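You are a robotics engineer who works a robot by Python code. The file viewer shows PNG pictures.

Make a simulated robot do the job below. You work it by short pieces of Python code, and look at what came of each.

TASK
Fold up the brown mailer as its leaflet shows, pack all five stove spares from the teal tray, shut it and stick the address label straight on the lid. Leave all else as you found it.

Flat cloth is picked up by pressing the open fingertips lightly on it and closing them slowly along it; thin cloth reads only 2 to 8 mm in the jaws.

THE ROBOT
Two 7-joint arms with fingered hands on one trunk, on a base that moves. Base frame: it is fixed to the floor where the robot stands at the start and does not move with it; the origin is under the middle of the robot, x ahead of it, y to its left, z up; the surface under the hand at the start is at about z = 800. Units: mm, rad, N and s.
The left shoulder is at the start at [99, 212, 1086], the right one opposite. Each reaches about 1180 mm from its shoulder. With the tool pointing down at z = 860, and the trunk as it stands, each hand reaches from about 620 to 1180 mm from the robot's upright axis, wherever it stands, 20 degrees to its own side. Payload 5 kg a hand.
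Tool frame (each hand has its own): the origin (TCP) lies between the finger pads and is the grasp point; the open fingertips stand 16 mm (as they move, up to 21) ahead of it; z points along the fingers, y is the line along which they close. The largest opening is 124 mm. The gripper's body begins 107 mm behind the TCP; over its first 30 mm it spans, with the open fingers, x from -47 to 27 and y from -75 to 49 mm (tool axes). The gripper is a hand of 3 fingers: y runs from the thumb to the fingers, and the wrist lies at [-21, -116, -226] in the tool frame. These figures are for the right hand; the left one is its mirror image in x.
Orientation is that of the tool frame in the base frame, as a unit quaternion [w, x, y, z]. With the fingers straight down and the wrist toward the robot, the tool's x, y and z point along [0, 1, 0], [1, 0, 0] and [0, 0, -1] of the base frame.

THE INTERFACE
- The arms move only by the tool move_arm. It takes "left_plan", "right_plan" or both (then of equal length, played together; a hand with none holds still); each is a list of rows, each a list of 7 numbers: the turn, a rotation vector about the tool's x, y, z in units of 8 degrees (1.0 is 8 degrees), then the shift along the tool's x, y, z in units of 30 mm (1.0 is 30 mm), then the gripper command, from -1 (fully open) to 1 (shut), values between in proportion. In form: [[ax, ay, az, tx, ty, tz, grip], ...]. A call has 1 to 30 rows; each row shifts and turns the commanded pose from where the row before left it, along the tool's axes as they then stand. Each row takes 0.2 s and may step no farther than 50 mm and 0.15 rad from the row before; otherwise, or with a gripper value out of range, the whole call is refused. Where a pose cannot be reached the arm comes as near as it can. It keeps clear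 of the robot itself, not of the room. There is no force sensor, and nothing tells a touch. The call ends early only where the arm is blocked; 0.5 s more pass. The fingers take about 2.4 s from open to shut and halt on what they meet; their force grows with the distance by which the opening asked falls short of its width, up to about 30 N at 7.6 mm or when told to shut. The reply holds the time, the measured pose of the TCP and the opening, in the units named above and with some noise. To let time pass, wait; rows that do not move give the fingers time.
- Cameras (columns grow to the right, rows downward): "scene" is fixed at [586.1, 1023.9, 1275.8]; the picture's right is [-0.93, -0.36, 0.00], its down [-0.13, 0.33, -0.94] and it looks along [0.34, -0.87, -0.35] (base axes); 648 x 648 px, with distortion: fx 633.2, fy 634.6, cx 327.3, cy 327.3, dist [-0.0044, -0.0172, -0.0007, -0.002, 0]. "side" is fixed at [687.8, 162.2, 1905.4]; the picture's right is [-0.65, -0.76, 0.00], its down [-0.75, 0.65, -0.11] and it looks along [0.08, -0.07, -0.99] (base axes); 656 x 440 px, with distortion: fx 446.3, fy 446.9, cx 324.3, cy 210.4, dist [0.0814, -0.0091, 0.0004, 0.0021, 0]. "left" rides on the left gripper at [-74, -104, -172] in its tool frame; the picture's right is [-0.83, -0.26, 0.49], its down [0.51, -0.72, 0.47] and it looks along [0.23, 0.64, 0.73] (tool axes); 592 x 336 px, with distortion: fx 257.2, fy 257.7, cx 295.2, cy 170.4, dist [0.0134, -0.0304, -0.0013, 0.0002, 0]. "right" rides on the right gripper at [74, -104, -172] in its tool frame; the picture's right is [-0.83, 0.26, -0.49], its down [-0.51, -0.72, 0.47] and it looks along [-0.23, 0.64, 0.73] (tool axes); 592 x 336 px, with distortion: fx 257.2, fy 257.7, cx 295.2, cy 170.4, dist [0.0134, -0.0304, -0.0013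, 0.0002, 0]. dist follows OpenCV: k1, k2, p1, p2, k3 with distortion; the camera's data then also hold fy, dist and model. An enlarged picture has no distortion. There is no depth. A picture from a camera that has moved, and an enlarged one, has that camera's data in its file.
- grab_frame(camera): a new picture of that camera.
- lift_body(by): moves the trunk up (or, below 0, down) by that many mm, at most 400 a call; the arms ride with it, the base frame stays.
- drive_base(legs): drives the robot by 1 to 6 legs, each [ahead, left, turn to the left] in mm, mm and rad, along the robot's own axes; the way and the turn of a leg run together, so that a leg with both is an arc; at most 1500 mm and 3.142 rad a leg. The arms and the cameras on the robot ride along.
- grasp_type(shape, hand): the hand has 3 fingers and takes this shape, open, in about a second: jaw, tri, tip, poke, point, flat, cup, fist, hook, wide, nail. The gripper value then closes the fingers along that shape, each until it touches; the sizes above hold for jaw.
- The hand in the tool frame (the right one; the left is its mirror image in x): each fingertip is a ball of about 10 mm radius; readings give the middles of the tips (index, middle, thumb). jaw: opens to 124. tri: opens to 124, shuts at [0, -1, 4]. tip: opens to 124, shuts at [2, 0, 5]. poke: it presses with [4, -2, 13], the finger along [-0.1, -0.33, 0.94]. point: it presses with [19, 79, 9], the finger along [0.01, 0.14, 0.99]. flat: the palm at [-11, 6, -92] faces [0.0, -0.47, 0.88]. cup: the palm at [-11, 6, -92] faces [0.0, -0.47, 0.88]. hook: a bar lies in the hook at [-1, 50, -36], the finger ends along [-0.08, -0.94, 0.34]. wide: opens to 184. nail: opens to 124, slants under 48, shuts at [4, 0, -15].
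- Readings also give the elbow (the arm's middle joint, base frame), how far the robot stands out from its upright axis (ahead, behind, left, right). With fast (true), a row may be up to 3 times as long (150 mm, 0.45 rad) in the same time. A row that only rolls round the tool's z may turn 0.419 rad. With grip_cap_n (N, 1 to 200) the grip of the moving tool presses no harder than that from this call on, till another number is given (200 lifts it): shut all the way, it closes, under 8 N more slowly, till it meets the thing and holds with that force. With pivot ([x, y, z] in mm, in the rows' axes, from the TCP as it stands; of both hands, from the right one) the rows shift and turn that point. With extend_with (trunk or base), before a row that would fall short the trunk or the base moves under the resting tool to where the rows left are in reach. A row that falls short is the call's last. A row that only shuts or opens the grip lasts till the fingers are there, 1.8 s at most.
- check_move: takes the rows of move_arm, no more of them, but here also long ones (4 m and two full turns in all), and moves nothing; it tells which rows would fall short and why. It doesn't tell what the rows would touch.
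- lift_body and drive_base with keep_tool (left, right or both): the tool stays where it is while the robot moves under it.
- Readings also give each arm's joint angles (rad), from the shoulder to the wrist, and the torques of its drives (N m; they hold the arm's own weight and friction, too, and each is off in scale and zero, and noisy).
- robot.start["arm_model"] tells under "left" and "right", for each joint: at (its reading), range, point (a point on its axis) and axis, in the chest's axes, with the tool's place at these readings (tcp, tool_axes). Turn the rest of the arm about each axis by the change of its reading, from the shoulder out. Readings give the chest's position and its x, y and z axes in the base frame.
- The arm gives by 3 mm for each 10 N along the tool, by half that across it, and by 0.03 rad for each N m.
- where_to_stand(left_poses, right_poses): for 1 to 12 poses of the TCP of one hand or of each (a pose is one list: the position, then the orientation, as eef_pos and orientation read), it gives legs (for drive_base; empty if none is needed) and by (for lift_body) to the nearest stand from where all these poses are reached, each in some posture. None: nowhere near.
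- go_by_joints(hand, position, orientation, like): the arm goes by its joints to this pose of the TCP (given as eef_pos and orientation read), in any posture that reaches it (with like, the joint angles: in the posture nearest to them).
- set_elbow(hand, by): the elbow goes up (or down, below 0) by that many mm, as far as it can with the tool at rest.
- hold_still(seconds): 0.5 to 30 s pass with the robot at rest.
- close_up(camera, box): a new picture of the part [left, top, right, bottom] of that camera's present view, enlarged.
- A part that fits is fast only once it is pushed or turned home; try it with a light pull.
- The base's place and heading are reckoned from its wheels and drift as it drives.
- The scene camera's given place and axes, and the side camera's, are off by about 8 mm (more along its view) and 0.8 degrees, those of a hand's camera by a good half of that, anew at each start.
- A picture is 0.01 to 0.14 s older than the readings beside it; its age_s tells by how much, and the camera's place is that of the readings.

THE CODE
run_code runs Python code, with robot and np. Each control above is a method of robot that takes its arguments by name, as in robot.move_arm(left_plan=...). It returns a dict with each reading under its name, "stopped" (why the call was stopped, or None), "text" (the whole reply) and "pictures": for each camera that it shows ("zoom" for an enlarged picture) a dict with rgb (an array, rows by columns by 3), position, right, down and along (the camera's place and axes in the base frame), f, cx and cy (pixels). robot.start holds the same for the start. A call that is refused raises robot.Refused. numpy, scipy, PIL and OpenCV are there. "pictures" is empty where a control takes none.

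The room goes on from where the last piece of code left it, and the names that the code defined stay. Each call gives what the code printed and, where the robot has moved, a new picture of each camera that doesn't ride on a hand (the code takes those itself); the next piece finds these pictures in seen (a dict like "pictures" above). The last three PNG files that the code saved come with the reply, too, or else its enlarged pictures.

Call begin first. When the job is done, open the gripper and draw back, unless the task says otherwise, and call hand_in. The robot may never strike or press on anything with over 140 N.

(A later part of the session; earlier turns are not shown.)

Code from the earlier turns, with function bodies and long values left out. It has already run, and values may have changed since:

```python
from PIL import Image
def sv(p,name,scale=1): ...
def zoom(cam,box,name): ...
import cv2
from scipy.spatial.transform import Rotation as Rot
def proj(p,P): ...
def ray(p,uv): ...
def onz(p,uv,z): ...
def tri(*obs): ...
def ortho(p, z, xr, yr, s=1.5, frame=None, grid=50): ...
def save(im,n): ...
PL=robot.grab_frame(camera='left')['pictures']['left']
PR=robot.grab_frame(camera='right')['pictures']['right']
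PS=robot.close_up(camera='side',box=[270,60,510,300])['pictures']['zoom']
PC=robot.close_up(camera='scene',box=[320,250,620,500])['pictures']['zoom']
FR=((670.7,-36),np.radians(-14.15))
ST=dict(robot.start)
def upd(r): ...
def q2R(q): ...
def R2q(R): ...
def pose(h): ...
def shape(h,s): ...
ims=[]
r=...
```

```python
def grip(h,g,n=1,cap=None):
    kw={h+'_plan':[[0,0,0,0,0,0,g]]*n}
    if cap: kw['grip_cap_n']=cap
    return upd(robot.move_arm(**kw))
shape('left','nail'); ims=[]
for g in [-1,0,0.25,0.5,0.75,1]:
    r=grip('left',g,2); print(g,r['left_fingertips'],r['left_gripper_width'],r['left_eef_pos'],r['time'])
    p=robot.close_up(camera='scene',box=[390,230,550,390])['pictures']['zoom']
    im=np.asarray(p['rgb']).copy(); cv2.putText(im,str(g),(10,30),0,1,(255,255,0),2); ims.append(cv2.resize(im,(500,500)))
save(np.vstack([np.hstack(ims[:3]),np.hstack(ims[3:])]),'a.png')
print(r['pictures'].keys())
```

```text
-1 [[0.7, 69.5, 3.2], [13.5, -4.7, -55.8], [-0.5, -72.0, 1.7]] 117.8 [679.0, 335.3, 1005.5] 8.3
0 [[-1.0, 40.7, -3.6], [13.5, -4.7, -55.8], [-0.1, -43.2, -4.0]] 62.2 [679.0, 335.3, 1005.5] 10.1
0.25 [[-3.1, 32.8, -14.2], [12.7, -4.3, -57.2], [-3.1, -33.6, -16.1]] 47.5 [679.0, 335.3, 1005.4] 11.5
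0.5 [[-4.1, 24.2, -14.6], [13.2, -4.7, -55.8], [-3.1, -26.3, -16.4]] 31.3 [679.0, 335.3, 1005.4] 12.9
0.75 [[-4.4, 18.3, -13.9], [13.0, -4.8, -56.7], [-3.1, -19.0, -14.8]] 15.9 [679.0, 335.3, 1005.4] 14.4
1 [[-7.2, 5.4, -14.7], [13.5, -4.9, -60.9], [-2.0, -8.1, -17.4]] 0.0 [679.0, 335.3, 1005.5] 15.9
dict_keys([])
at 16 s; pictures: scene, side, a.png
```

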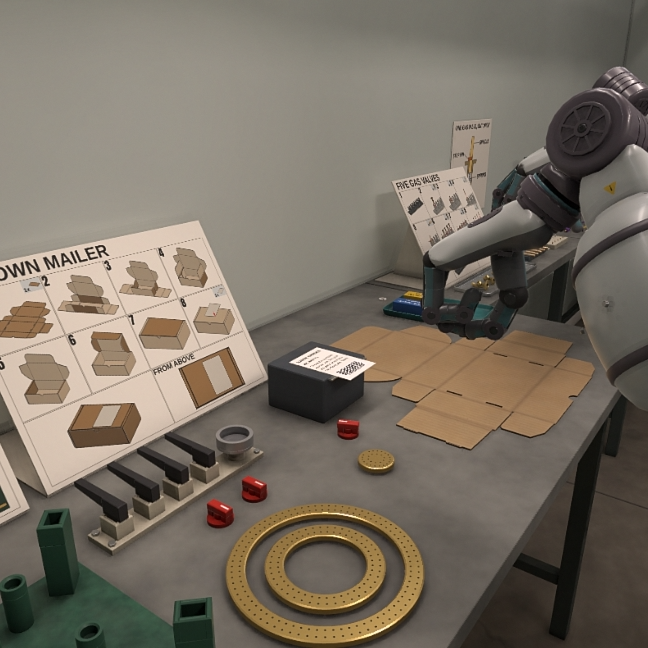

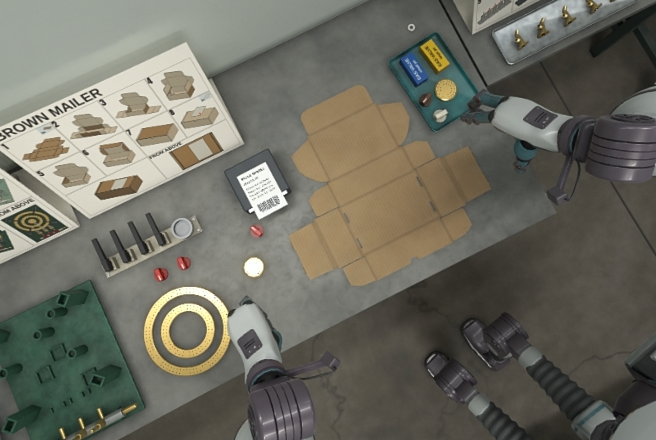

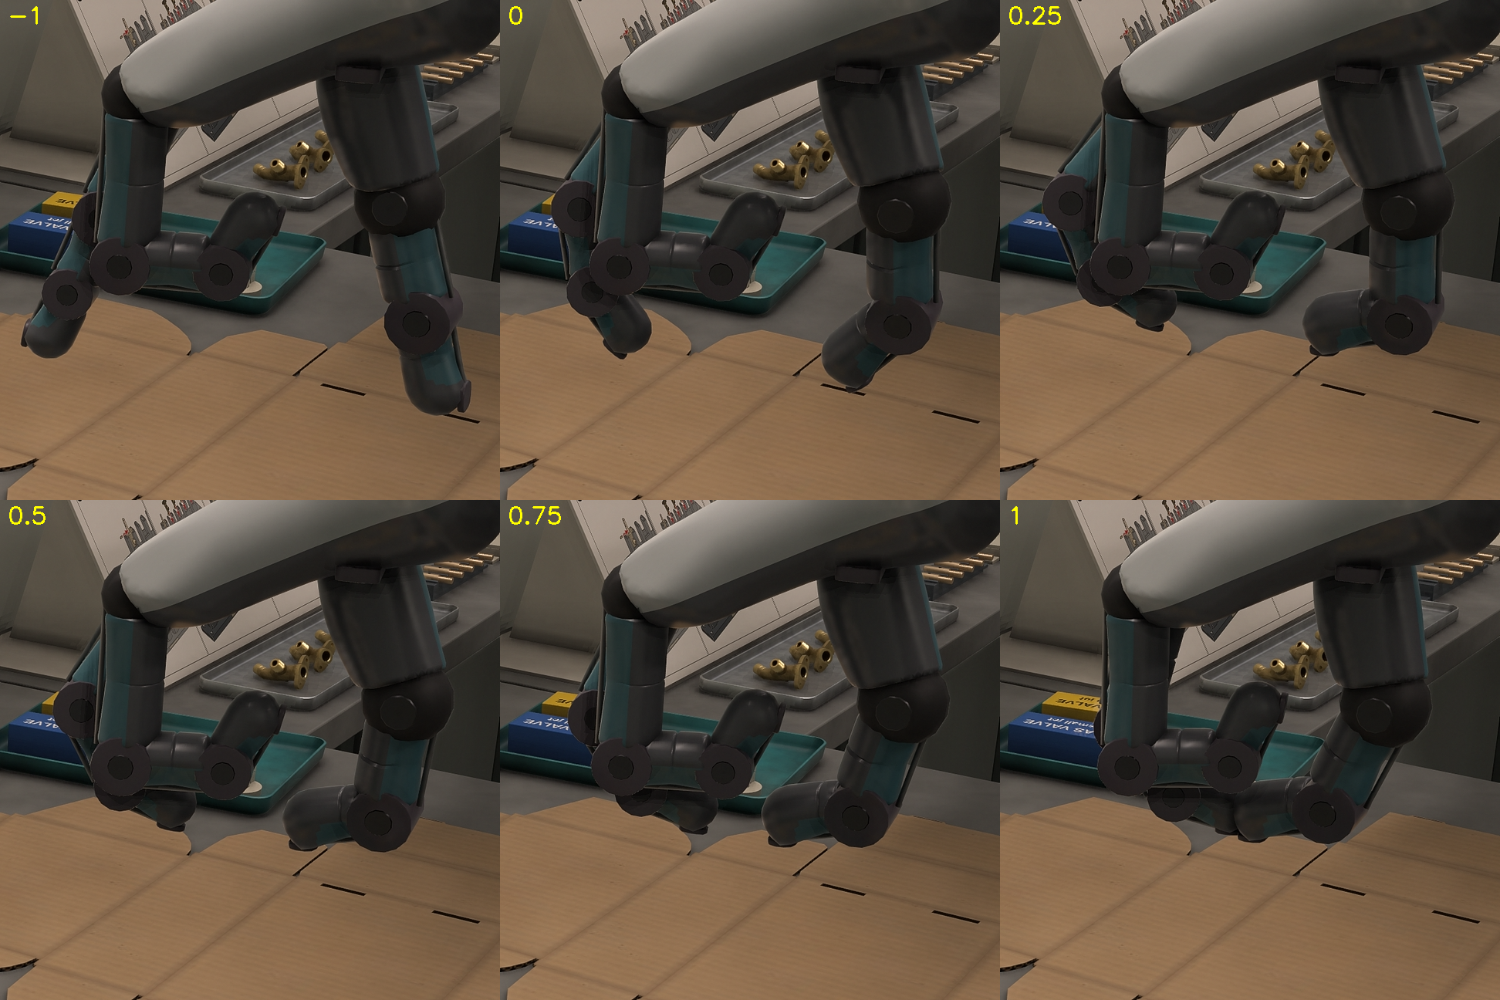

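```python
AM=robot.start['arm_model']
def fk_chest(h,q,full=False):
    m=AM[h]; R=np.eye(3); t=np.zeros(3); P=[];A=[]
    for i in range(7):
        a=np.array(m['axis'][i]); a=a/np.linalg.norm(a); p=np.array(m['point'][i])
        P.append(R@p+t);A.append(R@a)
        Ri=Rot.from_rotvec(a*(q[i]-m['at'][i])).as_matrix(); ti=p-Ri@p
        t=R@ti+t; R=R@Ri
    tcp=R@np.array(m['tcp'])+t; Rt=R@np.array(m['tool_axes']).T
    return (tcp,Rt,np.array(P),np.array(A)) if full else (tcp,Rt)
def chest(): return np.array(ST['chest position']),np.array(ST['chest axes']).T
def fk(h,q,ch=None):
    c,C=ch or chest(); p,R,P,A=fk_chest(h,q,True); return c+C@p,C@R,(C@P.T).T+c,(C@A.T).T
from scipy.optimize import least_squares
def ik(h,p,R,q0=None,ch=None,w=0.02):
    q0=np.array(ST[h+'_joint angles'] if q0 is None else q0,float); rg=np.array(AM[h]['range'])
    q=q0.copy(); mid=rg.mean(1); half=(rg[:,1]-rg[:,0])/2
    for it in range(80):
        pp,RR,P,A=fk(h,q,ch); e=np.r_[(p-pp)/300,Rot.from_matrix(R@RR.T).as_rotvec()]
        J=np.vstack([np.cross(A,pp-P).T/300,A.T]); Ji=J.T@np.linalg.inv(J@J.T+1e-4*np.eye(6))
        g=-((q-mid)/half)**7*0.3
        dq=Ji@e+(np.eye(7)-Ji@J)@g; s=np.abs(dq).max()
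        if s>0.25: dq*=0.25/s
        q=np.clip(q+dq,rg[:,0],rg[:,1])
    pp,RR,P,A=fk(h,q,ch); err=np.linalg.norm(p-pp)+300*np.linalg.norm(Rot.from_matrix(R@RR.T).as_rotvec())
    return q,err,np.minimum(q-rg[:,0],rg[:,1]-q).min(),P
for h in['left','right']:
    p,R,P,A=fk(h,ST[h+'_joint angles']); print(p,ST[h+'_eef_pos'],P[3],P[5],P[6])
P0=robot.start['pictures']['side']
for z in (0,300,600): print(z,onz(P0,(628,355),z),onz(P0,(640,380),z),onz(P0,(440,360),z))
zoom('side',[400,240,656,440],'a.png')
```

```text
[ 678.1  334.6 1004.3] [679.0, 335.3, 1005.5] [348.8 584.3 915.7] [ 562.3  356.2 1229.8] [ 595.4  356.1 1186. ]
[ 642.7 -240.4 1041. ] [643.5, -240.2, 1041.4] [ 384.1 -588.9 1003.7] [ 526.9 -261.8 1266.5] [ 560.  -261.8 1222.6]
0 [-380.5 -512.8    0. ] [-474.1 -478.7    0. ] [71.9 68.9  0. ]
300 [-212.3 -406.5  300. ] [-291.2 -377.8  300. ] [168.9  83.6 300. ]
600 [ -44.1 -300.2  600. ] [-108.2 -276.9  600. ] [265.9  98.2 600. ]
at 18 s; pictures: a.png
```

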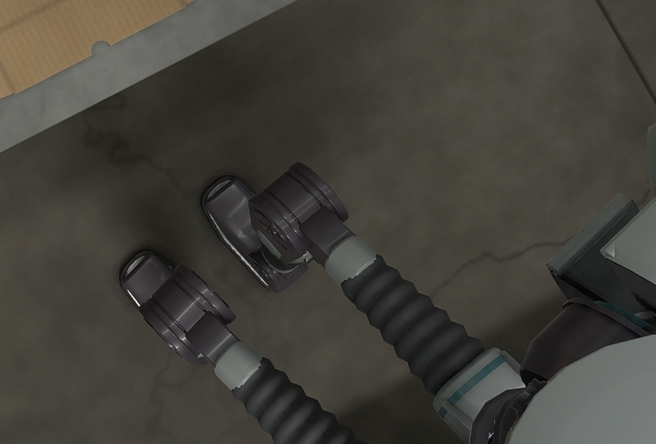

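```python
zoom('side',[570,290,656,400],'a.png')
zoom('scene',[450,300,648,648],'b.png')
def Rdown(psi,pitch=0,roll=0,base=0.0):
    # tool z down, tool y at yaw psi(deg, from +u, to the left); pitch>0: tool z swings toward tool +y (fingers side rises); roll about tool y
    R=np.array([[0,1,0],[1,0,0],[0,0,-1.]]).T
    R=Rot.from_euler('z',np.radians(psi)+base).as_matrix()@R
    return R@Rot.from_euler('x',-np.radians(pitch)).as_matrix()@Rot.from_euler('y',np.radians(roll)).as_matrix()
c,C=chest()
for dz in (0,120):
  for D in (680,760,840):
    print('lift',dz,'D',D)
    for (u,v) in [(-135,0),(0,0),(0,200),(0,-100),(300,0)]:
        out=[]
        for psi in (45,0,-45,-90,-135,-180):
            q,err,mg,P=ik('left',np.array([D+u,v,820.]),Rdown(psi),ch=(c+[0,0,dz],C))
            out.append('%5.2f'%mg if err<2 else ' X%3d'%err)
        print('   ',(u,v),' '.join(out))
```

```text
lift 0 D 680
    (-135, 0)  0.23  0.07  0.10  0.30  0.53  0.37
    (0, 0)  0.28  0.37  0.43  0.66  0.50  0.25
    (0, 200)  0.27  0.27  0.42  0.67  0.41  0.19
    (0, -100)  0.30  0.48  0.51  0.73  0.53  0.25
    (300, 0)  0.41  0.66  0.70  0.48  X 82  X123
lift 0 D 760
    (-135, 0)  0.26  0.24  0.29  0.51  0.55  0.30
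    (0, 0)  0.32  0.55  0.65  0.72  0.43  0.16
    (0, 200)  0.33  0.48  0.63  0.64  0.35  0.13
    (0, -100)  0.32  0.54  0.73  0.75  0.45  0.15
    (300, 0)  0.32  0.53  0.49  X 83  X179  X223
lift 0 D 840
    (-135, 0)  0.29  0.43  0.50  0.73  0.48  0.23
    (0, 0)  0.36  0.59  0.78  0.68  0.34  0.03
    (0, 200)  0.39  0.65  0.78  0.59  0.26  0.04
    (0, -100)  0.35  0.58  0.77  0.70  0.35  X 30
    (300, 0)  X 79  X 35  X 90  X183  X268  X329
lift 120 D 680
    (-135, 0)  0.19  0.14  0.18  0.37  0.58  0.44
    (0, 0)  0.28  0.43  0.49  0.72  0.57  0.33
    (0, 200)  0.31  0.34  0.48  0.72  0.49  0.28
    (0, -100)  0.29  0.47  0.57  0.79  0.59  0.32
    (300, 0)  0.43  0.65  0.66  0.23  X 95  X138
lift 120 D 760
    (-135, 0)  0.24  0.31  0.36  0.57  0.61  0.38
    (0, 0)  0.33  0.55  0.70  0.77  0.50  0.24
    (0, 200)  0.37  0.54  0.69  0.69  0.42  0.21
    (0, -100)  0.33  0.53  0.78  0.77  0.52  0.22
    (300, 0)  0.20  0.49  0.37  X100  X191  X235
lift 120 D 840
    (-135, 0)  0.30  0.49  0.56  0.78  0.55  0.30
    (0, 0)  0.38  0.60  0.85  0.73  0.40  0.10
    (0, 200)  0.41  0.70  0.85  0.65  0.33  0.12
    (0, -100)  0.37  0.59  0.73  0.66  0.41  X 13
    (300, 0)  X 93  X 54  X115  X199  X279  X340
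at 20 s; pictures: a.png, b.png
```

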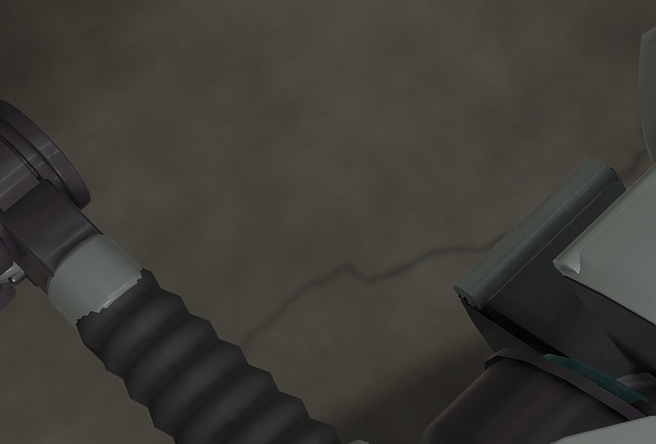

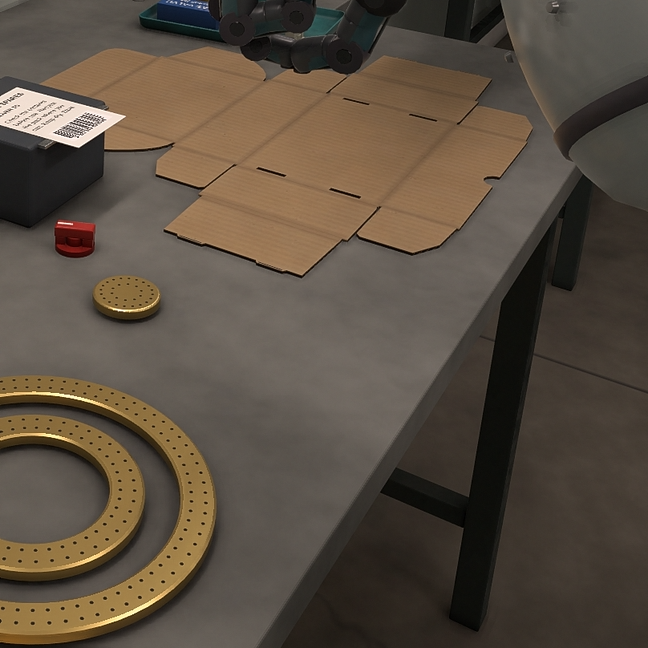

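```python
shape('left','jaw')
r=upd(robot.lift_body(by=100)); print(r['text'])
r=upd(robot.drive_base(legs=[[-15,143,0],[0,0,-0.249]])); print(r['text'])
```

```text
time: 24.9
left_eef_pos: [678.0, 334.1, 1105.3]
left_orientation: [0.0, 0.707, 0.707, -0.001]
left_gripper_width: 117.5
left_shape: jaw
left_fingertips: [[-8.0, 71.0, 4.1], [16.5, 71.6, 4.8], [-0.1, -72.6, 2.0]]
left_joint angles: [1.445, 0.901, -0.304, 2.094, 0.998, -1.888, 0.62]
left_joint torques: [24.88, 12.7, 12.81, 1.52, -0.47, 0.99, 0.11]
left_elbow: [344.3, 578.3, 1014.7]
right_eef_pos: [643.5, -242.0, 1141.1]
right_orientation: [0.001, 0.706, 0.708, -0.001]
right_gripper_width: 123.9
right_shape: jaw
right_fingertips: [[9.8, 71.1, 4.6], [-15.1, 72.5, 4.4], [0.1, -72.3, 2.6]]
right_joint angles: [1.84, 0.983, -0.757, 2.192, -1.96, 1.819, -2.183]
right_joint torques: [31.45, 7.84, 15.29, -3.04, -1.08, -0.13, 0.08]
right_elbow: [366.3, -594.2, 1128.1]
trunk travel left (down, up): [-375.0, 188.0]
robot x, y, heading: [-3.2, -3.5, 0.002]
stands out: [774.0, 278.0, 677.0, 690.0]
chest position: [66.5, -0.4, 1189.1]
chest axes: [[0.8545, 0.0001, -0.5194], [0.0, 1.0, 0.0001], [0.5194, -0.0001, 0.8545]]
time: 27.9
left_eef_pos: [727.3, 293.2, 1105.9]
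left_orientation: [0.0, 0.793, 0.609, -0.001]
left_gripper_width: 117.5
left_shape: jaw
left_fingertips: [[-8.0, 71.0, 4.1], [16.5, 71.6, 4.8], [-0.1, -72.6, 2.0]]
left_joint angles: [1.447, 0.899, -0.305, 2.093, 0.998, -1.888, 0.62]
left_joint torques: [24.78, 12.92, 11.56, 2.32, -0.36, 1.34, 0.03]
left_elbow: [466.1, 615.7, 1017.4]
right_eef_pos: [545.3, -253.3, 1141.9]
right_orientation: [0.0, 0.792, 0.611, 0.0]
right_gripper_width: 123.9
right_shape: jaw
right_fingertips: [[9.8, 71.1, 4.6], [-15.1, 72.5, 4.4], [0.1, -72.3, 2.6]]
right_joint angles: [1.84, 0.984, -0.757, 2.194, -1.962, 1.815, -2.183]
right_joint torques: [32.15, 8.73, 15.5, -3.38, -1.35, 0.19, 0.21]
right_elbow: [185.2, -523.8, 1127.5]
trunk travel left (down, up): [-374.0, 189.0]
robot x, y, heading: [-16.1, 148.7, -0.259]
stands out: [774.0, 279.0, 678.0, 689.0]
chest position: [48.8, 126.1, 1190.0]
chest axes: [[0.8261, -0.2189, -0.5192], [0.2556, 0.9668, -0.0009], [0.5022, -0.132, 0.8546]]
at 28 s; pictures: scene, side
```

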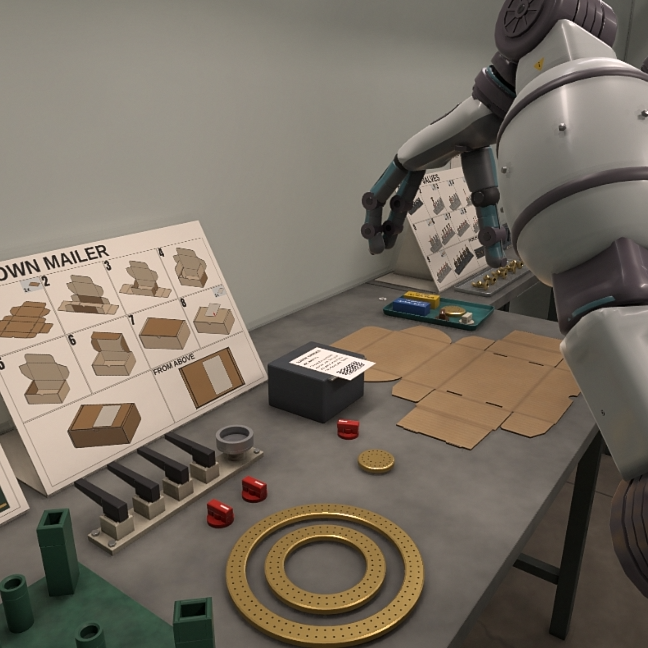

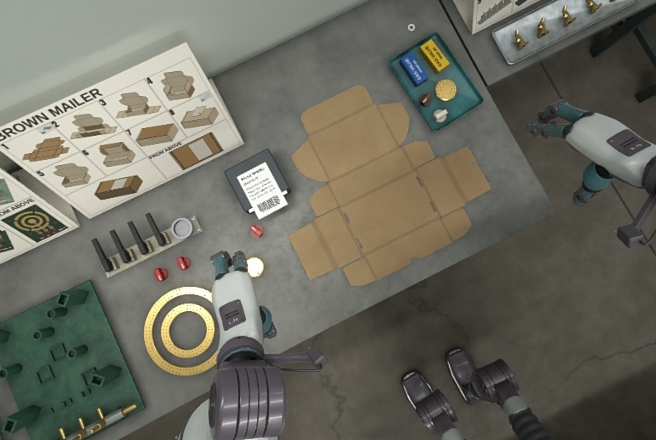

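```python
from scipy.spatial.transform import Slerp
WO=np.array([670.7,-36,800.]); WA=np.radians(-14.15); WR=Rot.from_euler('z',WA).as_matrix()
def W2B(p): return WO+np.asarray(p,float)@WR.T
def B2W(p): return (np.asarray(p,float)-WO)@WR
def wpose(h):
    p,R=pose(h); return B2W(p),WR.T@R
CMD={}; G={'left':-1,'right':-1}
def sync(*hs):
    for h in hs or('left','right'): CMD[h]=wpose(h)
sync()
def tips(h):
    p,R=wpose(h); return p+np.array(ST[h+'_fingertips'])@R.T
def interp(a,b,n):
    rv=Rot.from_matrix(a[1].T@b[1]).as_rotvec()
    return [(a[0]+(b[0]-a[0])*k/n,a[1]@Rot.from_rotvec(rv*k/n).as_matrix()) for k in range(1,n+1)]
def nsteps(a,b,step,astep):
    return max(1,int(np.ceil(np.linalg.norm(b[0]-a[0])/step-1e-6)),int(np.ceil(np.linalg.norm(Rot.from_matrix(a[1].T@b[1]).as_rotvec())/astep-1e-6)))
def mkrows(start,seq):
    rows=[];p,R=start
    for (p2,R2,g) in seq:
        rows.append([float(x) for x in np.r_[Rot.from_matrix(R.T@R2).as_rotvec()/np.radians(8),R.T@(p2-p)/30,g]]); p,R=p2,R2
    return rows
def mv(left=None,right=None,step=25,astep=0.1,cap=None,check=False,quiet=False):
    # waypoints: (p,R) or (p,R,g); p or R may be None (keep)
    W={h:(w if isinstance(w,list) else [w]) for h,w in(('left',left),('right',right)) if w is not None}
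    n=max(len(w) for w in W.values()); cur={h:CMD[h] for h in W}; g={h:G[h] for h in W}; seq={h:[] for h in W}
    for i in range(n):
        tg={};g2={}
        for h,w in W.items():
            x=w[min(i,len(w)-1)]
            tg[h]=(cur[h][0] if x[0] is None else np.array(x[0],float),cur[h][1] if x[1] is None else x[1]); g2[h]=x[2] if len(x)>2 else g[h]
        k=max(nsteps(cur[h],tg[h],step,astep) for h in W)
        for h in W:
            seq[h]+=[(p,R,g[h]+(g2[h]-g[h])*(j+1)/k) for j,(p,R) in enumerate(interp(cur[h],tg[h],k))]; cur[h]=tg[h]; g[h]=g2[h]
    N=len(next(iter(seq.values())))
    if check:
        s={h:seq[h] if N<=30 else [seq[h][int(round(j))] for j in np.linspace(0,N-1,30)] for h in W}
        r=robot.check_move(**{h+'_plan':mkrows(CMD[h],s[h]) for h in W}); print(r['text']); return r
    for i in range(0,N,30):
        kw={h+'_plan':mkrows(CMD[h],seq[h][i:i+30]) for h in W}
        if cap: kw['grip_cap_n']=cap
        r=upd(robot.move_arm(**kw))
        for h in W: x=seq[h][i:i+30][-1]; CMD[h]=x[:2]; G[h]=x[2]
        if r['stopped']:
            print('STOPPED',r['stopped']); print(r['text'][:600]); sync(*W.keys()); raise RuntimeError('stopped')
    if not quiet: rep(*W.keys())
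    return r
def rep(*hs):
    for h in hs or('left','right'):
        p,R=wpose(h); print(h,'tcp',p,'err',p-CMD[h][0],'aerr',np.degrees(Rot.from_matrix(R@CMD[h][1].T).as_rotvec()),'w',ST[h+'_gripper_width'],'tips',tips(h).round(1).tolist())
def shape(h,s):
    r=upd(robot.grasp_type(shape=s,hand=h)); G[h]=-1; return r
def grip(h,g,n=1,cap=None):
    kw={h+'_plan':[[0,0,0,0,0,0,g]]*n}
    if cap: kw['grip_cap_n']=cap
    G[h]=g; return upd(robot.move_arm(**kw))
def grab(c):
    r=robot.grab_frame(camera=c); p=r['pictures'][c]; p['cam']=c
    if c in('left','right'): p['pose']=pose(c)
    return p
CAL=[]
def snap():
    for c in('left','right'): CAL.append(grab(c))
mv(left=((-40,190,170),Rdown(0)),right=((-40,-190,170),Rdown(0))); snap()
mv(left=((60,170,140),Rdown(-45,-10)),right=((60,-170,140),Rdown(45,-10))); snap()
mv(left=((110,150,150),Rdown(-90,-10)),right=((110,-150,150),Rdown(90,-10))); snap()
print(ST['left_elbow'],ST['right_elbow'],ST['left_joint angles'],ST['right_joint angles'])
save(np.vstack([np.hstack([CAL[i]['rgb'],CAL[i+1]['rgb']]) for i in(0,2,4)]),'a.png')
```

```text
left tcp [-41.  189.7 168.9] err [-1.  -0.3 -1.1] aerr [ 0.1 -0.1 -0.1] w 117.5 tips [[30.0, 181.6, 164.9], [30.6, 206.1, 164.2], [-113.6, 189.8, 166.8]]
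right tcp [ -39.7 -191.3  168.6] err [ 0.3 -1.3 -1.4] aerr [-0.1  0.1 -0.2] w 123.9 tips [[31.4, -181.8, 163.9], [32.7, -206.7, 164.1], [-112.0, -190.9, 166.1]]
left tcp [ 59.2 171.4 138.5] err [-0.8  1.4 -1.5] aerr [-0.  -0.2  0.2] w 117.5 tips [[102.8, 116.9, 122.3], [120.3, 134.0, 121.6], [8.1, 221.9, 148.9]]
right tcp [  56.7 -172.   141.8] err [-3.3 -2.   1.8] aerr [ 0.3 -0.4 -1.6] w 124.0 tips [[100.3, -117.2, 125.5], [118.5, -134.3, 125.5], [4.5, -221.2, 151.2]]
left tcp [ 67.7 168.8 140.2] err [-42.3  18.8  -9.8] aerr [ 0.1 -0.2 39.3] w 117.5 tips [[105.4, 110.2, 123.7], [124.6, 125.4, 123.0], [22.1, 224.3, 150.9]]
right tcp [  56.7 -172.2  141.8] err [-53.3 -22.2  -8.2] aerr [  0.4  -0.3 -46.6] w 124.0 tips [[100.4, -117.4, 125.5], [118.5, -134.5, 125.5], [4.5, -221.4, 151.2]]
[526.8, 508.1, 990.3] [247.3, -502.0, 1208.4] [1.55, 0.67, -0.73, 1.712, 1.204, -1.581, -0.112] [2.213, 0.869, -1.689, 1.756, -1.583, 1.037, -3.007]
at 37 s; pictures: scene, side, a.png
```

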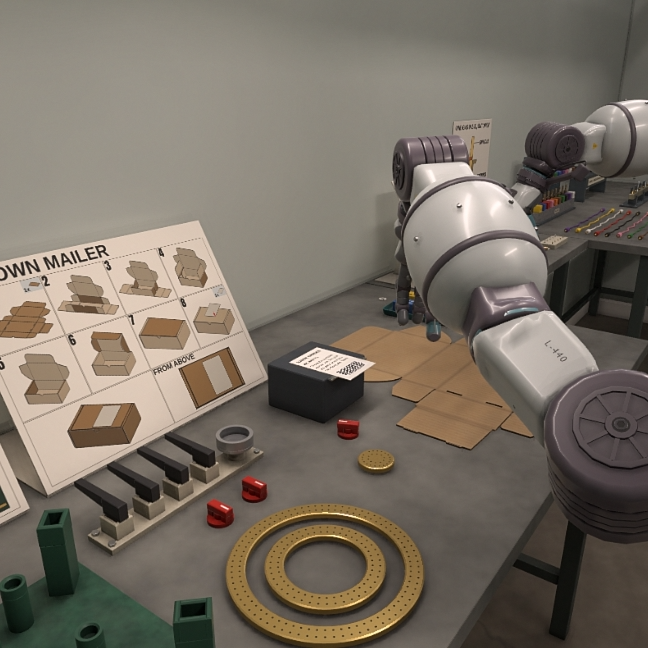

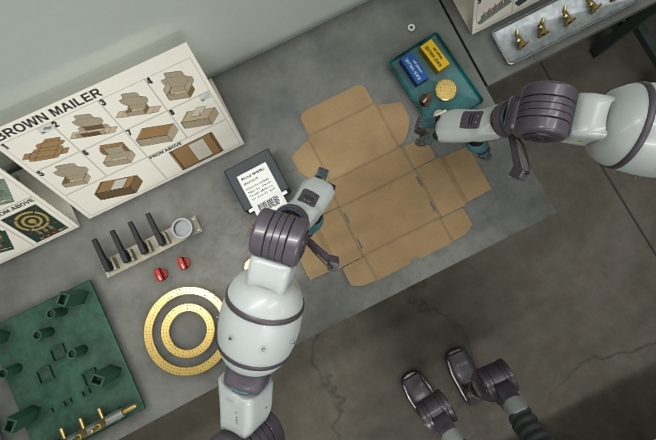

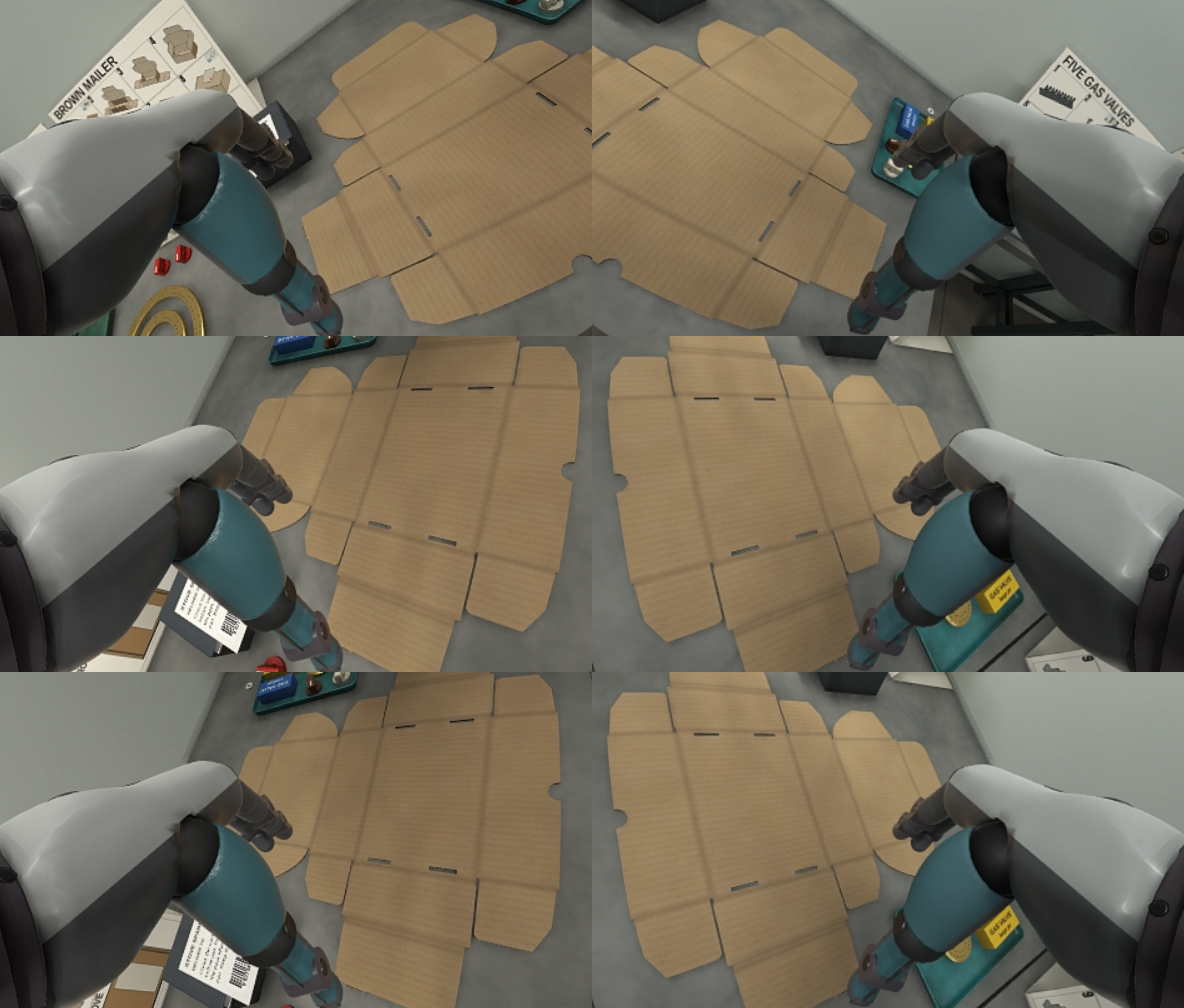

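```python
print(ST['text'][:1500][-700:]); print('----'); print(ST['text'][:300])
sync()
mv(left=((-20,230,230),Rdown(-20)),right=((-20,-230,230),Rdown(20)))
def gj(h,p,R,like=None):
    kw=dict(hand=h,position=[float(x) for x in W2B(p)],orientation=R2q(WR@R))
    if like is not None: kw['like']=[float(x) for x in like]
    r=upd(robot.go_by_joints(**kw)); sync(h); return r
r=gj('right',(-20,-230,230),Rdown(20),like=ST['left_joint angles']); print(r['text'])
```

```text
nt angles: [2.213, 0.869, -1.689, 1.756, -1.583, 1.037, -3.007]
right_joint torques: [40.66, 1.19, 19.99, -2.48, -0.06, 0.03, 0.14]
right_elbow: [247.3, -502.0, 1208.4]
right hand out of reach, approached as far as the arm can: row 1 (row 1: joint 7 at its end (1 is at the shoulder); short by 7.0 mm and 0.087 rad)
left joints allow a turn about the tool's z of: [2.793, -3.142]
right joints allow a turn about the tool's z of: [6.109, 0.0]
trunk travel left (down, up): [-374.0, 189.0]
robot x, y, heading: [-16.1, 148.5, -0.261]
stands out: [859.0, 279.0, 587.0, 639.0]
chest position: [48.8, 125.9, 1189.6]
chest axes: [[0.8257, -0.219, -0.5199], [0.2563, 0.9666, 0.0], [0.5025, -0.1332, 0.8542]]
----
time: 36.5
left_eef_pos: [777.6, 111.1, 940.2]
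left_orientation: [-0.086, 0.972, 0.217, -0.017]
left_gripper_width: 117.5
left_shape: jaw
left_fingertips: [[-8.0, 71.0, 4.1], [16.5, 71.6, 4.8], [-0.1, -72.6, 2.0]]
left_joint angles: [1.55, 0.67, -0.73, 1.712, 1.204, -1.581, -0.112]
left_joint torque
left tcp [-22.8 229.2 229. ] err [-2.8 -0.8 -1. ] aerr [-0.2  0.2  0.2] w 117.5 tips [[41.3, 197.6, 224.8], [50.1, 220.4, 224.0], [-91.2, 253.7, 227.1]]
right tcp [ -21.5 -229.8  230.5] err [-1.5  0.2  0.5] aerr [-0.2 -0.1 -0. ] w 124.0 tips [[42.0, -196.3, 225.9], [51.8, -219.2, 226.3], [-89.4, -254.5, 227.8]]
time: 49.2
left_eef_pos: [704.5, 190.8, 1030.7]
left_orientation: [0.0, 0.883, 0.47, -0.002]
left_gripper_width: 117.5
left_shape: jaw
left_fingertips: [[-8.0, 71.0, 4.1], [16.5, 71.6, 4.8], [-0.1, -72.6, 2.0]]
left_joint angles: [1.454, 0.902, -0.541, 2.129, 1.082, -1.625, 0.525]
left_joint torques: [26.46, 9.68, 13.79, 1.32, -0.55, 1.31, 0.14]
left_elbow: [468.0, 609.8, 1011.7]
right_eef_pos: [594.3, -254.2, 1030.2]
right_orientation: [0.0, 0.671, 0.741, -0.001]
right_gripper_width: 124.0
right_shape: jaw
right_fingertips: [[9.8, 71.1, 4.6], [-15.1, 72.5, 4.4], [0.1, -72.3, 2.6]]
right_joint angles: [1.585, 0.981, -0.726, 2.108, 1.145, -1.504, 0.55]
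right_joint torques: [32.18, 13.38, 16.48, 1.6, -0.79, 2.24, 0.29]
right_elbow: [165.3, -519.6, 1058.6]
trunk travel left (down, up): [-374.0, 189.0]
robot x, y, heading: [-16.2, 148.6, -0.259]
stands out: [789.0, 279.0, 672.0, 691.0]
chest position: [49.8, 125.3, 1187.7]
chest axes: [[0.8253, -0.2188, -0.5205], [0.2562, 0.9666, 0.0], [0.5031, -0.1334, 0.8539]]
at 49 s; pictures: scene, side
```

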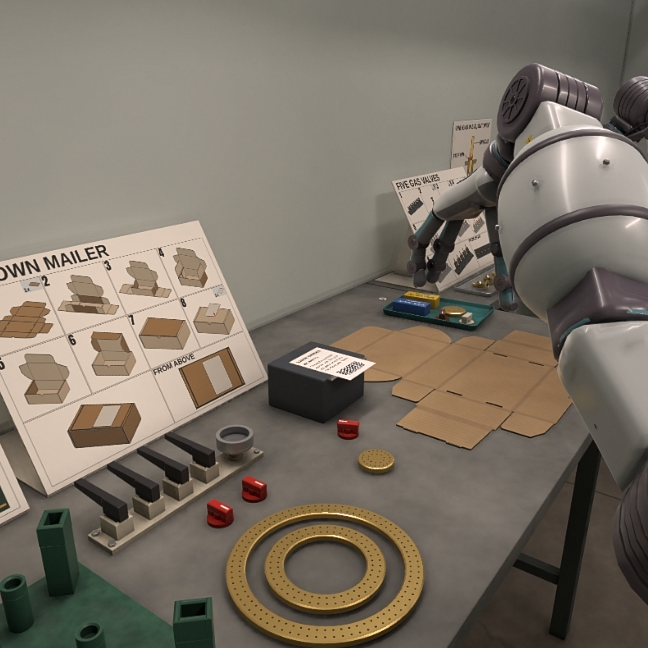

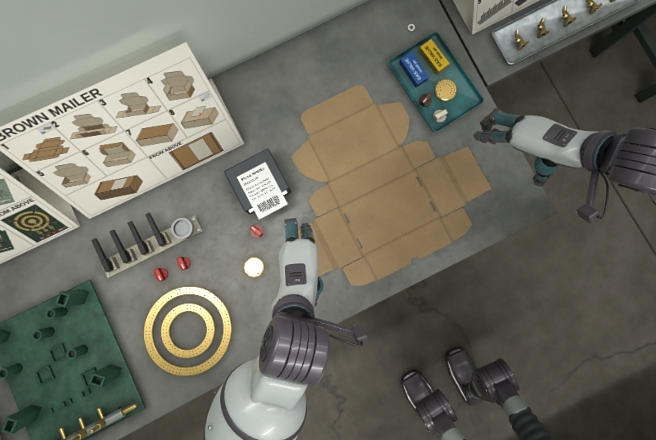

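```python
def mv(left=None,right=None,step=25,astep=0.1,cap=None,check=False,quiet=False):
    W={h:(w if isinstance(w,list) else [w]) for h,w in(('left',left),('right',right)) if w is not None}
    n=max(len(w) for w in W.values()); cur={h:CMD[h] for h in W}; g={h:G[h] for h in W}; seq={h:[] for h in W}
    for i in range(n):
        tg={};g2={}
        for h,w in W.items():
            x=w[min(i,len(w)-1)]
            tg[h]=(cur[h][0] if x[0] is None else np.array(x[0],float),cur[h][1] if x[1] is None else x[1]); g2[h]=x[2] if len(x)>2 else g[h]
        k=max(nsteps(cur[h],tg[h],step,astep) for h in W)
        for h in W:
            seq[h]+=[(p,R,g[h]+(g2[h]-g[h])*(j+1)/k) for j,(p,R) in enumerate(interp(cur[h],tg[h],k))]; cur[h]=tg[h]; g[h]=g2[h]
    N=len(next(iter(seq.values())))
    if check:
        s={h:seq[h] if N<=30 else [seq[h][int(round(j))] for j in np.linspace(0,N-1,30)] for h in W}
        r=robot.check_move(**{h+'_plan':mkrows(CMD[h],s[h]) for h in W}); print(r['text']); return r
    for i in range(0,N,30):
        kw={h+'_plan':mkrows(CMD[h],seq[h][i:i+30]) for h in W}
        if cap: kw['grip_cap_n']=cap
        r=upd(robot.move_arm(**kw))
        for h in W: x=seq[h][i:i+30][-1]; CMD[h]=x[:2]; G[h]=x[2]
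        ex=extra(r)
        if r['stopped'] or any('out of reach' in l or 'short' in l for l in ex):
            print('STOPPED',r['stopped'],ex); rep(*W.keys()); sync(*W.keys()); raise RuntimeError('stopped')
        if ex: print(ex)
    if not quiet: rep(*W.keys())
    return r
def extra(r):
    return [l for l in r['text'].split('\n') if not l.startswith(('time','left_','right_','trunk travel','robot x','stands out','chest ','left joints allow','right joints allow'))]
sync()
mv(left=((110,170,150),Rdown(-90,-10)),right=((110,-170,150),Rdown(90,-10))); snap()
print(ST['left_elbow'],ST['right_elbow'],ST['left_joint angles'],ST['right_joint angles'])
mv(left=((60,120,90),Rdown(-70,0)),right=((60,-120,90),Rdown(70,0))); snap()
mv(left=((-20,130,80),Rdown(-20,0)),right=((-20,-130,80),Rdown(20,0))); snap()
mv(left=((-20,230,200),Rdown(-20)),right=((-20,-230,200),Rdown(20))); snap()
save(np.vstack([np.hstack([CAL[i]['rgb'],CAL[i+1]['rgb']]) for i in(6,8,10)]),'a.png')
```

```text
left tcp [112.1 170.3 149.6] err [ 2.1  0.3 -0.4] aerr [-0.  -0.4  0.1] w 117.5 tips [[104.2, 101.0, 133.2], [128.8, 100.6, 132.6], [111.8, 242.1, 160.2]]
right tcp [ 109.6 -170.4  149.2] err [-0.4 -0.4 -0.8] aerr [ 0.2 -0.2 -0.3] w 124.0 tips [[100.1, -101.1, 132.5], [125.0, -99.8, 132.6], [109.1, -242.1, 159.0]]
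[557.4, 446.1, 1022.3] [334.8, -412.7, 1045.6] [1.677, 0.55, -0.763, 1.382, 1.443, -1.723, -0.881] [1.74, 0.572, -0.883, 1.365, 1.525, -1.655, -0.892]
left tcp [ 61.8 122.4  91.4] err [1.8 2.4 1.4] aerr [ 0.1 -0.3  0.1] w 117.5 tips [[78.8, 53.0, 87.3], [102.0, 60.9, 86.7], [36.8, 190.6, 89.4]]
right tcp [  61.3 -119.    90.6] err [1.3 1.  0.6] aerr [ 0.2 -0.2 -0.1] w 124.0 tips [[76.6, -48.9, 86.3], [100.4, -56.2, 86.6], [36.3, -186.9, 87.6]]
left tcp [-18.8 130.7  78.9] err [ 1.2  0.7 -1.1] aerr [-0.1 -0.4  0.1] w 117.5 tips [[45.3, 99.0, 75.3], [54.2, 121.8, 74.6], [-87.1, 155.3, 76.4]]
right tcp [ -19.4 -128.9   81.7] err [0.6 1.1 1.7] aerr [ 0.1 -0.1  0.2] w 124.0 tips [[44.0, -95.2, 77.2], [53.9, -118.1, 77.4], [-87.3, -153.8, 79.0]]
left tcp [-18.4 231.5 199.5] err [ 1.6  1.5 -0.5] aerr [ 0.1 -0.4 -0.1] w 117.5 tips [[45.6, 199.7, 195.8], [54.6, 222.5, 195.2], [-86.6, 256.3, 197.0]]
right tcp [ -20.4 -228.3  199.2] err [-0.4  1.7 -0.8] aerr [ 0.1 -0.1  0.3] w 124.0 tips [[42.9, -194.4, 194.7], [52.8, -217.3, 194.9], [-88.2, -253.3, 196.5]]
at 61 s; pictures: scene, side, a.png
```

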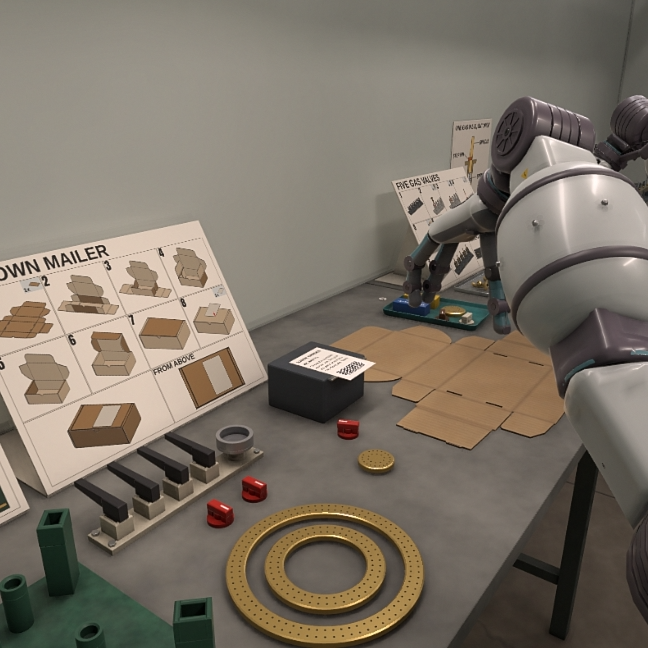

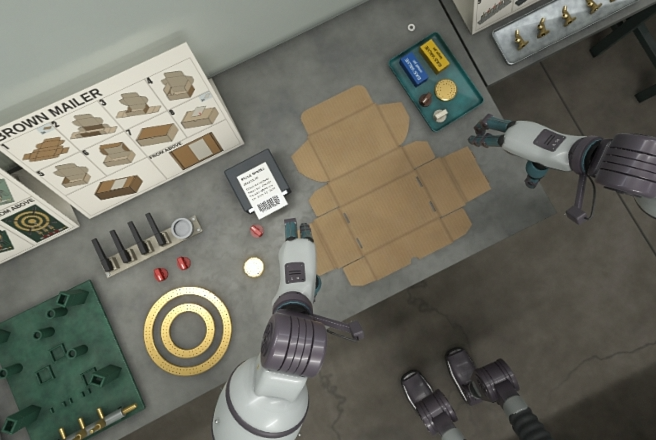

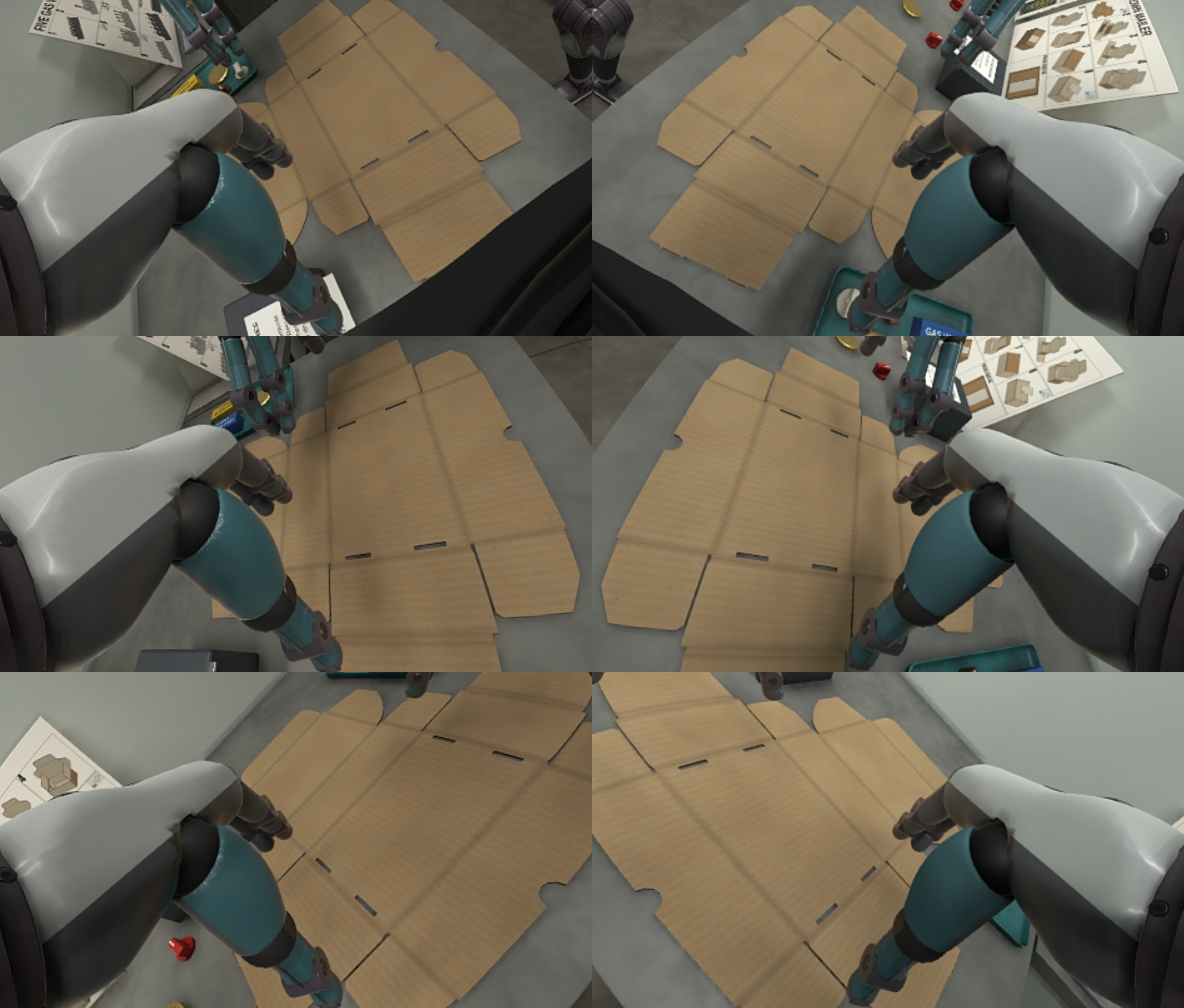

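```python
def wortho(p,z,ur,vr,s=2,grid=50): return ortho(p,800+z,ur,vr,s=s,frame=((WO[0],WO[1]),WA),grid=grid)
def brown(im):
    f=im.astype(np.float32); return np.clip((f[...,0]-f[...,2])/60,0,1).astype(np.float32)
PS=robot.close_up(camera='side',box=[270,60,510,300])['pictures']['zoom']; PS['cam']='side'
PS0=dict(robot.start['pictures']['side']);PS0['cam']='side'
PC['cam']='scene'
feat=[(35,102),(-35,102),(35,-100.5),(-35,-100.5),(-128,0),(60,250),(-61,250),(60,-249),(-60,-249),(-117,166),(-117,-166),(115,166),(115,-166),(235,157),(235,-155),(318,85),(318,-83),(134,103),(134,-101),(-68,170),(-68,-170),(68,170),(68,-170),(262,96),(262,-94)]
obs=[]
views=CAL+[PC]
for fi,(u,v) in enumerate(feat):
    H=20
    T=brown(wortho(PS,3,(u-H,u+H),(v-H,v+H),s=2,grid=0))
    obs.append((fi,PS,proj(PS,W2B((u,v,3)))))
    for p in views:
        S=H+(22 if p['cam']=='scene' else 14)
        c4=proj(p,W2B([(u+a,v+b,3) for a in(-H,H) for b in(-H,H)])); hh,ww=p['rgb'].shape[:2]
        d=(W2B((u,v,3))-p['position']); 
        if d@p['along']/np.linalg.norm(d)<0.6 or c4.min()<0 or c4[:,0].max()>ww or c4[:,1].max()>hh: continue
        I=brown(wortho(p,3,(u-S,u+S),(v-S,v+S),s=2,grid=0))
        res=cv2.matchTemplate(I,T,cv2.TM_CCOEFF_NORMED); _,mx,_,(cx,cy)=cv2.minMaxLoc(res)
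        if mx>0.85 and 0<cx<res.shape[1]-1 and 0<cy<res.shape[0]-1:
            du=(S-H)-cy/2; dv=(S-H)-cx/2
            obs.append((fi,p,proj(p,W2B((u+du,v+dv,3)))))
print(len(obs))
cams=['left','right','side','scene']
def corr(p,x):
    q=dict(p); R=np.array([p['right'],p['down'],p['along']],float).T
    R2=R@Rot.from_rotvec(x[:3]).as_matrix(); q['right'],q['down'],q['along']=R2.T; q['position']=np.asarray(p['position'])+R@x[3:]; return q
def resid(x):
    cx={c:x[6*i:6*i+6] for i,c in enumerate(cams)}; z=x[24]; F=x[25:].reshape(-1,2); out=[]; cache={}
    for fi,p,uv in obs:
        if id(p) not in cache: cache[id(p)]=corr(p,cx[p['cam']])
        q=cache[id(p)]; X=W2B((F[fi,0],F[fi,1],z)); dist=np.linalg.norm(X-q['position'])
        out+=list((proj(q,X)-uv)*dist/q['f']/0.8)
    for c in cams:
        s=0.6 if c in('left','right') else 1
        out+=list(cx[c][:3]/(0.012*s))+list(cx[c][3:]/(7*s))
    return np.array(out)
x0=np.r_[np.zeros(24),3,np.array(feat,float).ravel()]
sol=least_squares(resid,x0,loss='soft_l1',x_scale=np.r_[np.tile([.01,.01,.01,5,5,5],4),np.ones(1+2*len(feat))])
x=sol.x; CX={c:x[6*i:6*i+6].copy() for i,c in enumerate(cams)}
for c in cams: print(c,np.degrees(CX[c][:3]).round(2).tolist(),CX[c][3:],sum(o[1]['cam']==c for o in obs))
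print('z',x[24],'rms',np.sqrt(np.mean(sol.fun**2)),np.median(np.abs(sol.fun))); print(np.c_[np.array(feat),x[25:].reshape(-1,2)])
```

```text
263
left [0.32, 0.09, 1.03] [-1.5  4.8  1.3] 107
right [-0.25, 0.37, -0.29] [-4.   3.1 -3.7] 114
side [-0.05, 0.07, 1.43] [ 3.3 -5.  -3.2] 25
scene [0.02, 0.7, 0.06] [-7.2  0.9  7.7] 17
z -1.60269222970711 rms 1.8110462293679743 0.49308906076726644
[[  35.   102.    35.7   96.3]
 [ -35.   102.   -34.6   98.2]
 [  35.  -100.5   30.4 -107.5]
 [ -35.  -100.5  -40.  -105.8]
 [-128.     0.  -131.2   -2.1]
 [  60.   250.    64.5  245. ]
 [ -61.   250.   -57.4  248. ]
 [  60.  -249.    51.6 -256.5]
 [ -60.  -249.   -68.9 -254.2]
 [-117.   166.  -116.2  165. ]
 [-117.  -166.  -123.8 -169.8]
 [ 115.   166.   117.5  159.3]
 [ 115.  -166.   109.3 -175.3]
 [ 235.   157.   238.6  147.5]
 [ 235.  -155.   230.  -167.3]
 [ 318.    85.   320.2   72.7]
 [ 318.   -83.   315.7  -96.6]
 [ 134.   103.   135.5   94.9]
 [ 134.  -101.   129.9 -110.4]
 [ -68.   170.   -66.3  167.7]
 [ -68.  -170.   -75.  -174.7]
 [  68.   170.    70.8  164.2]
 [  68.  -170.    61.8 -178.2]
 [ 262.    96.   264.4   84.6]
 [ 262.   -94.   258.8 -106.6]]
at 63 s; pictures: 077_zoom.png
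```

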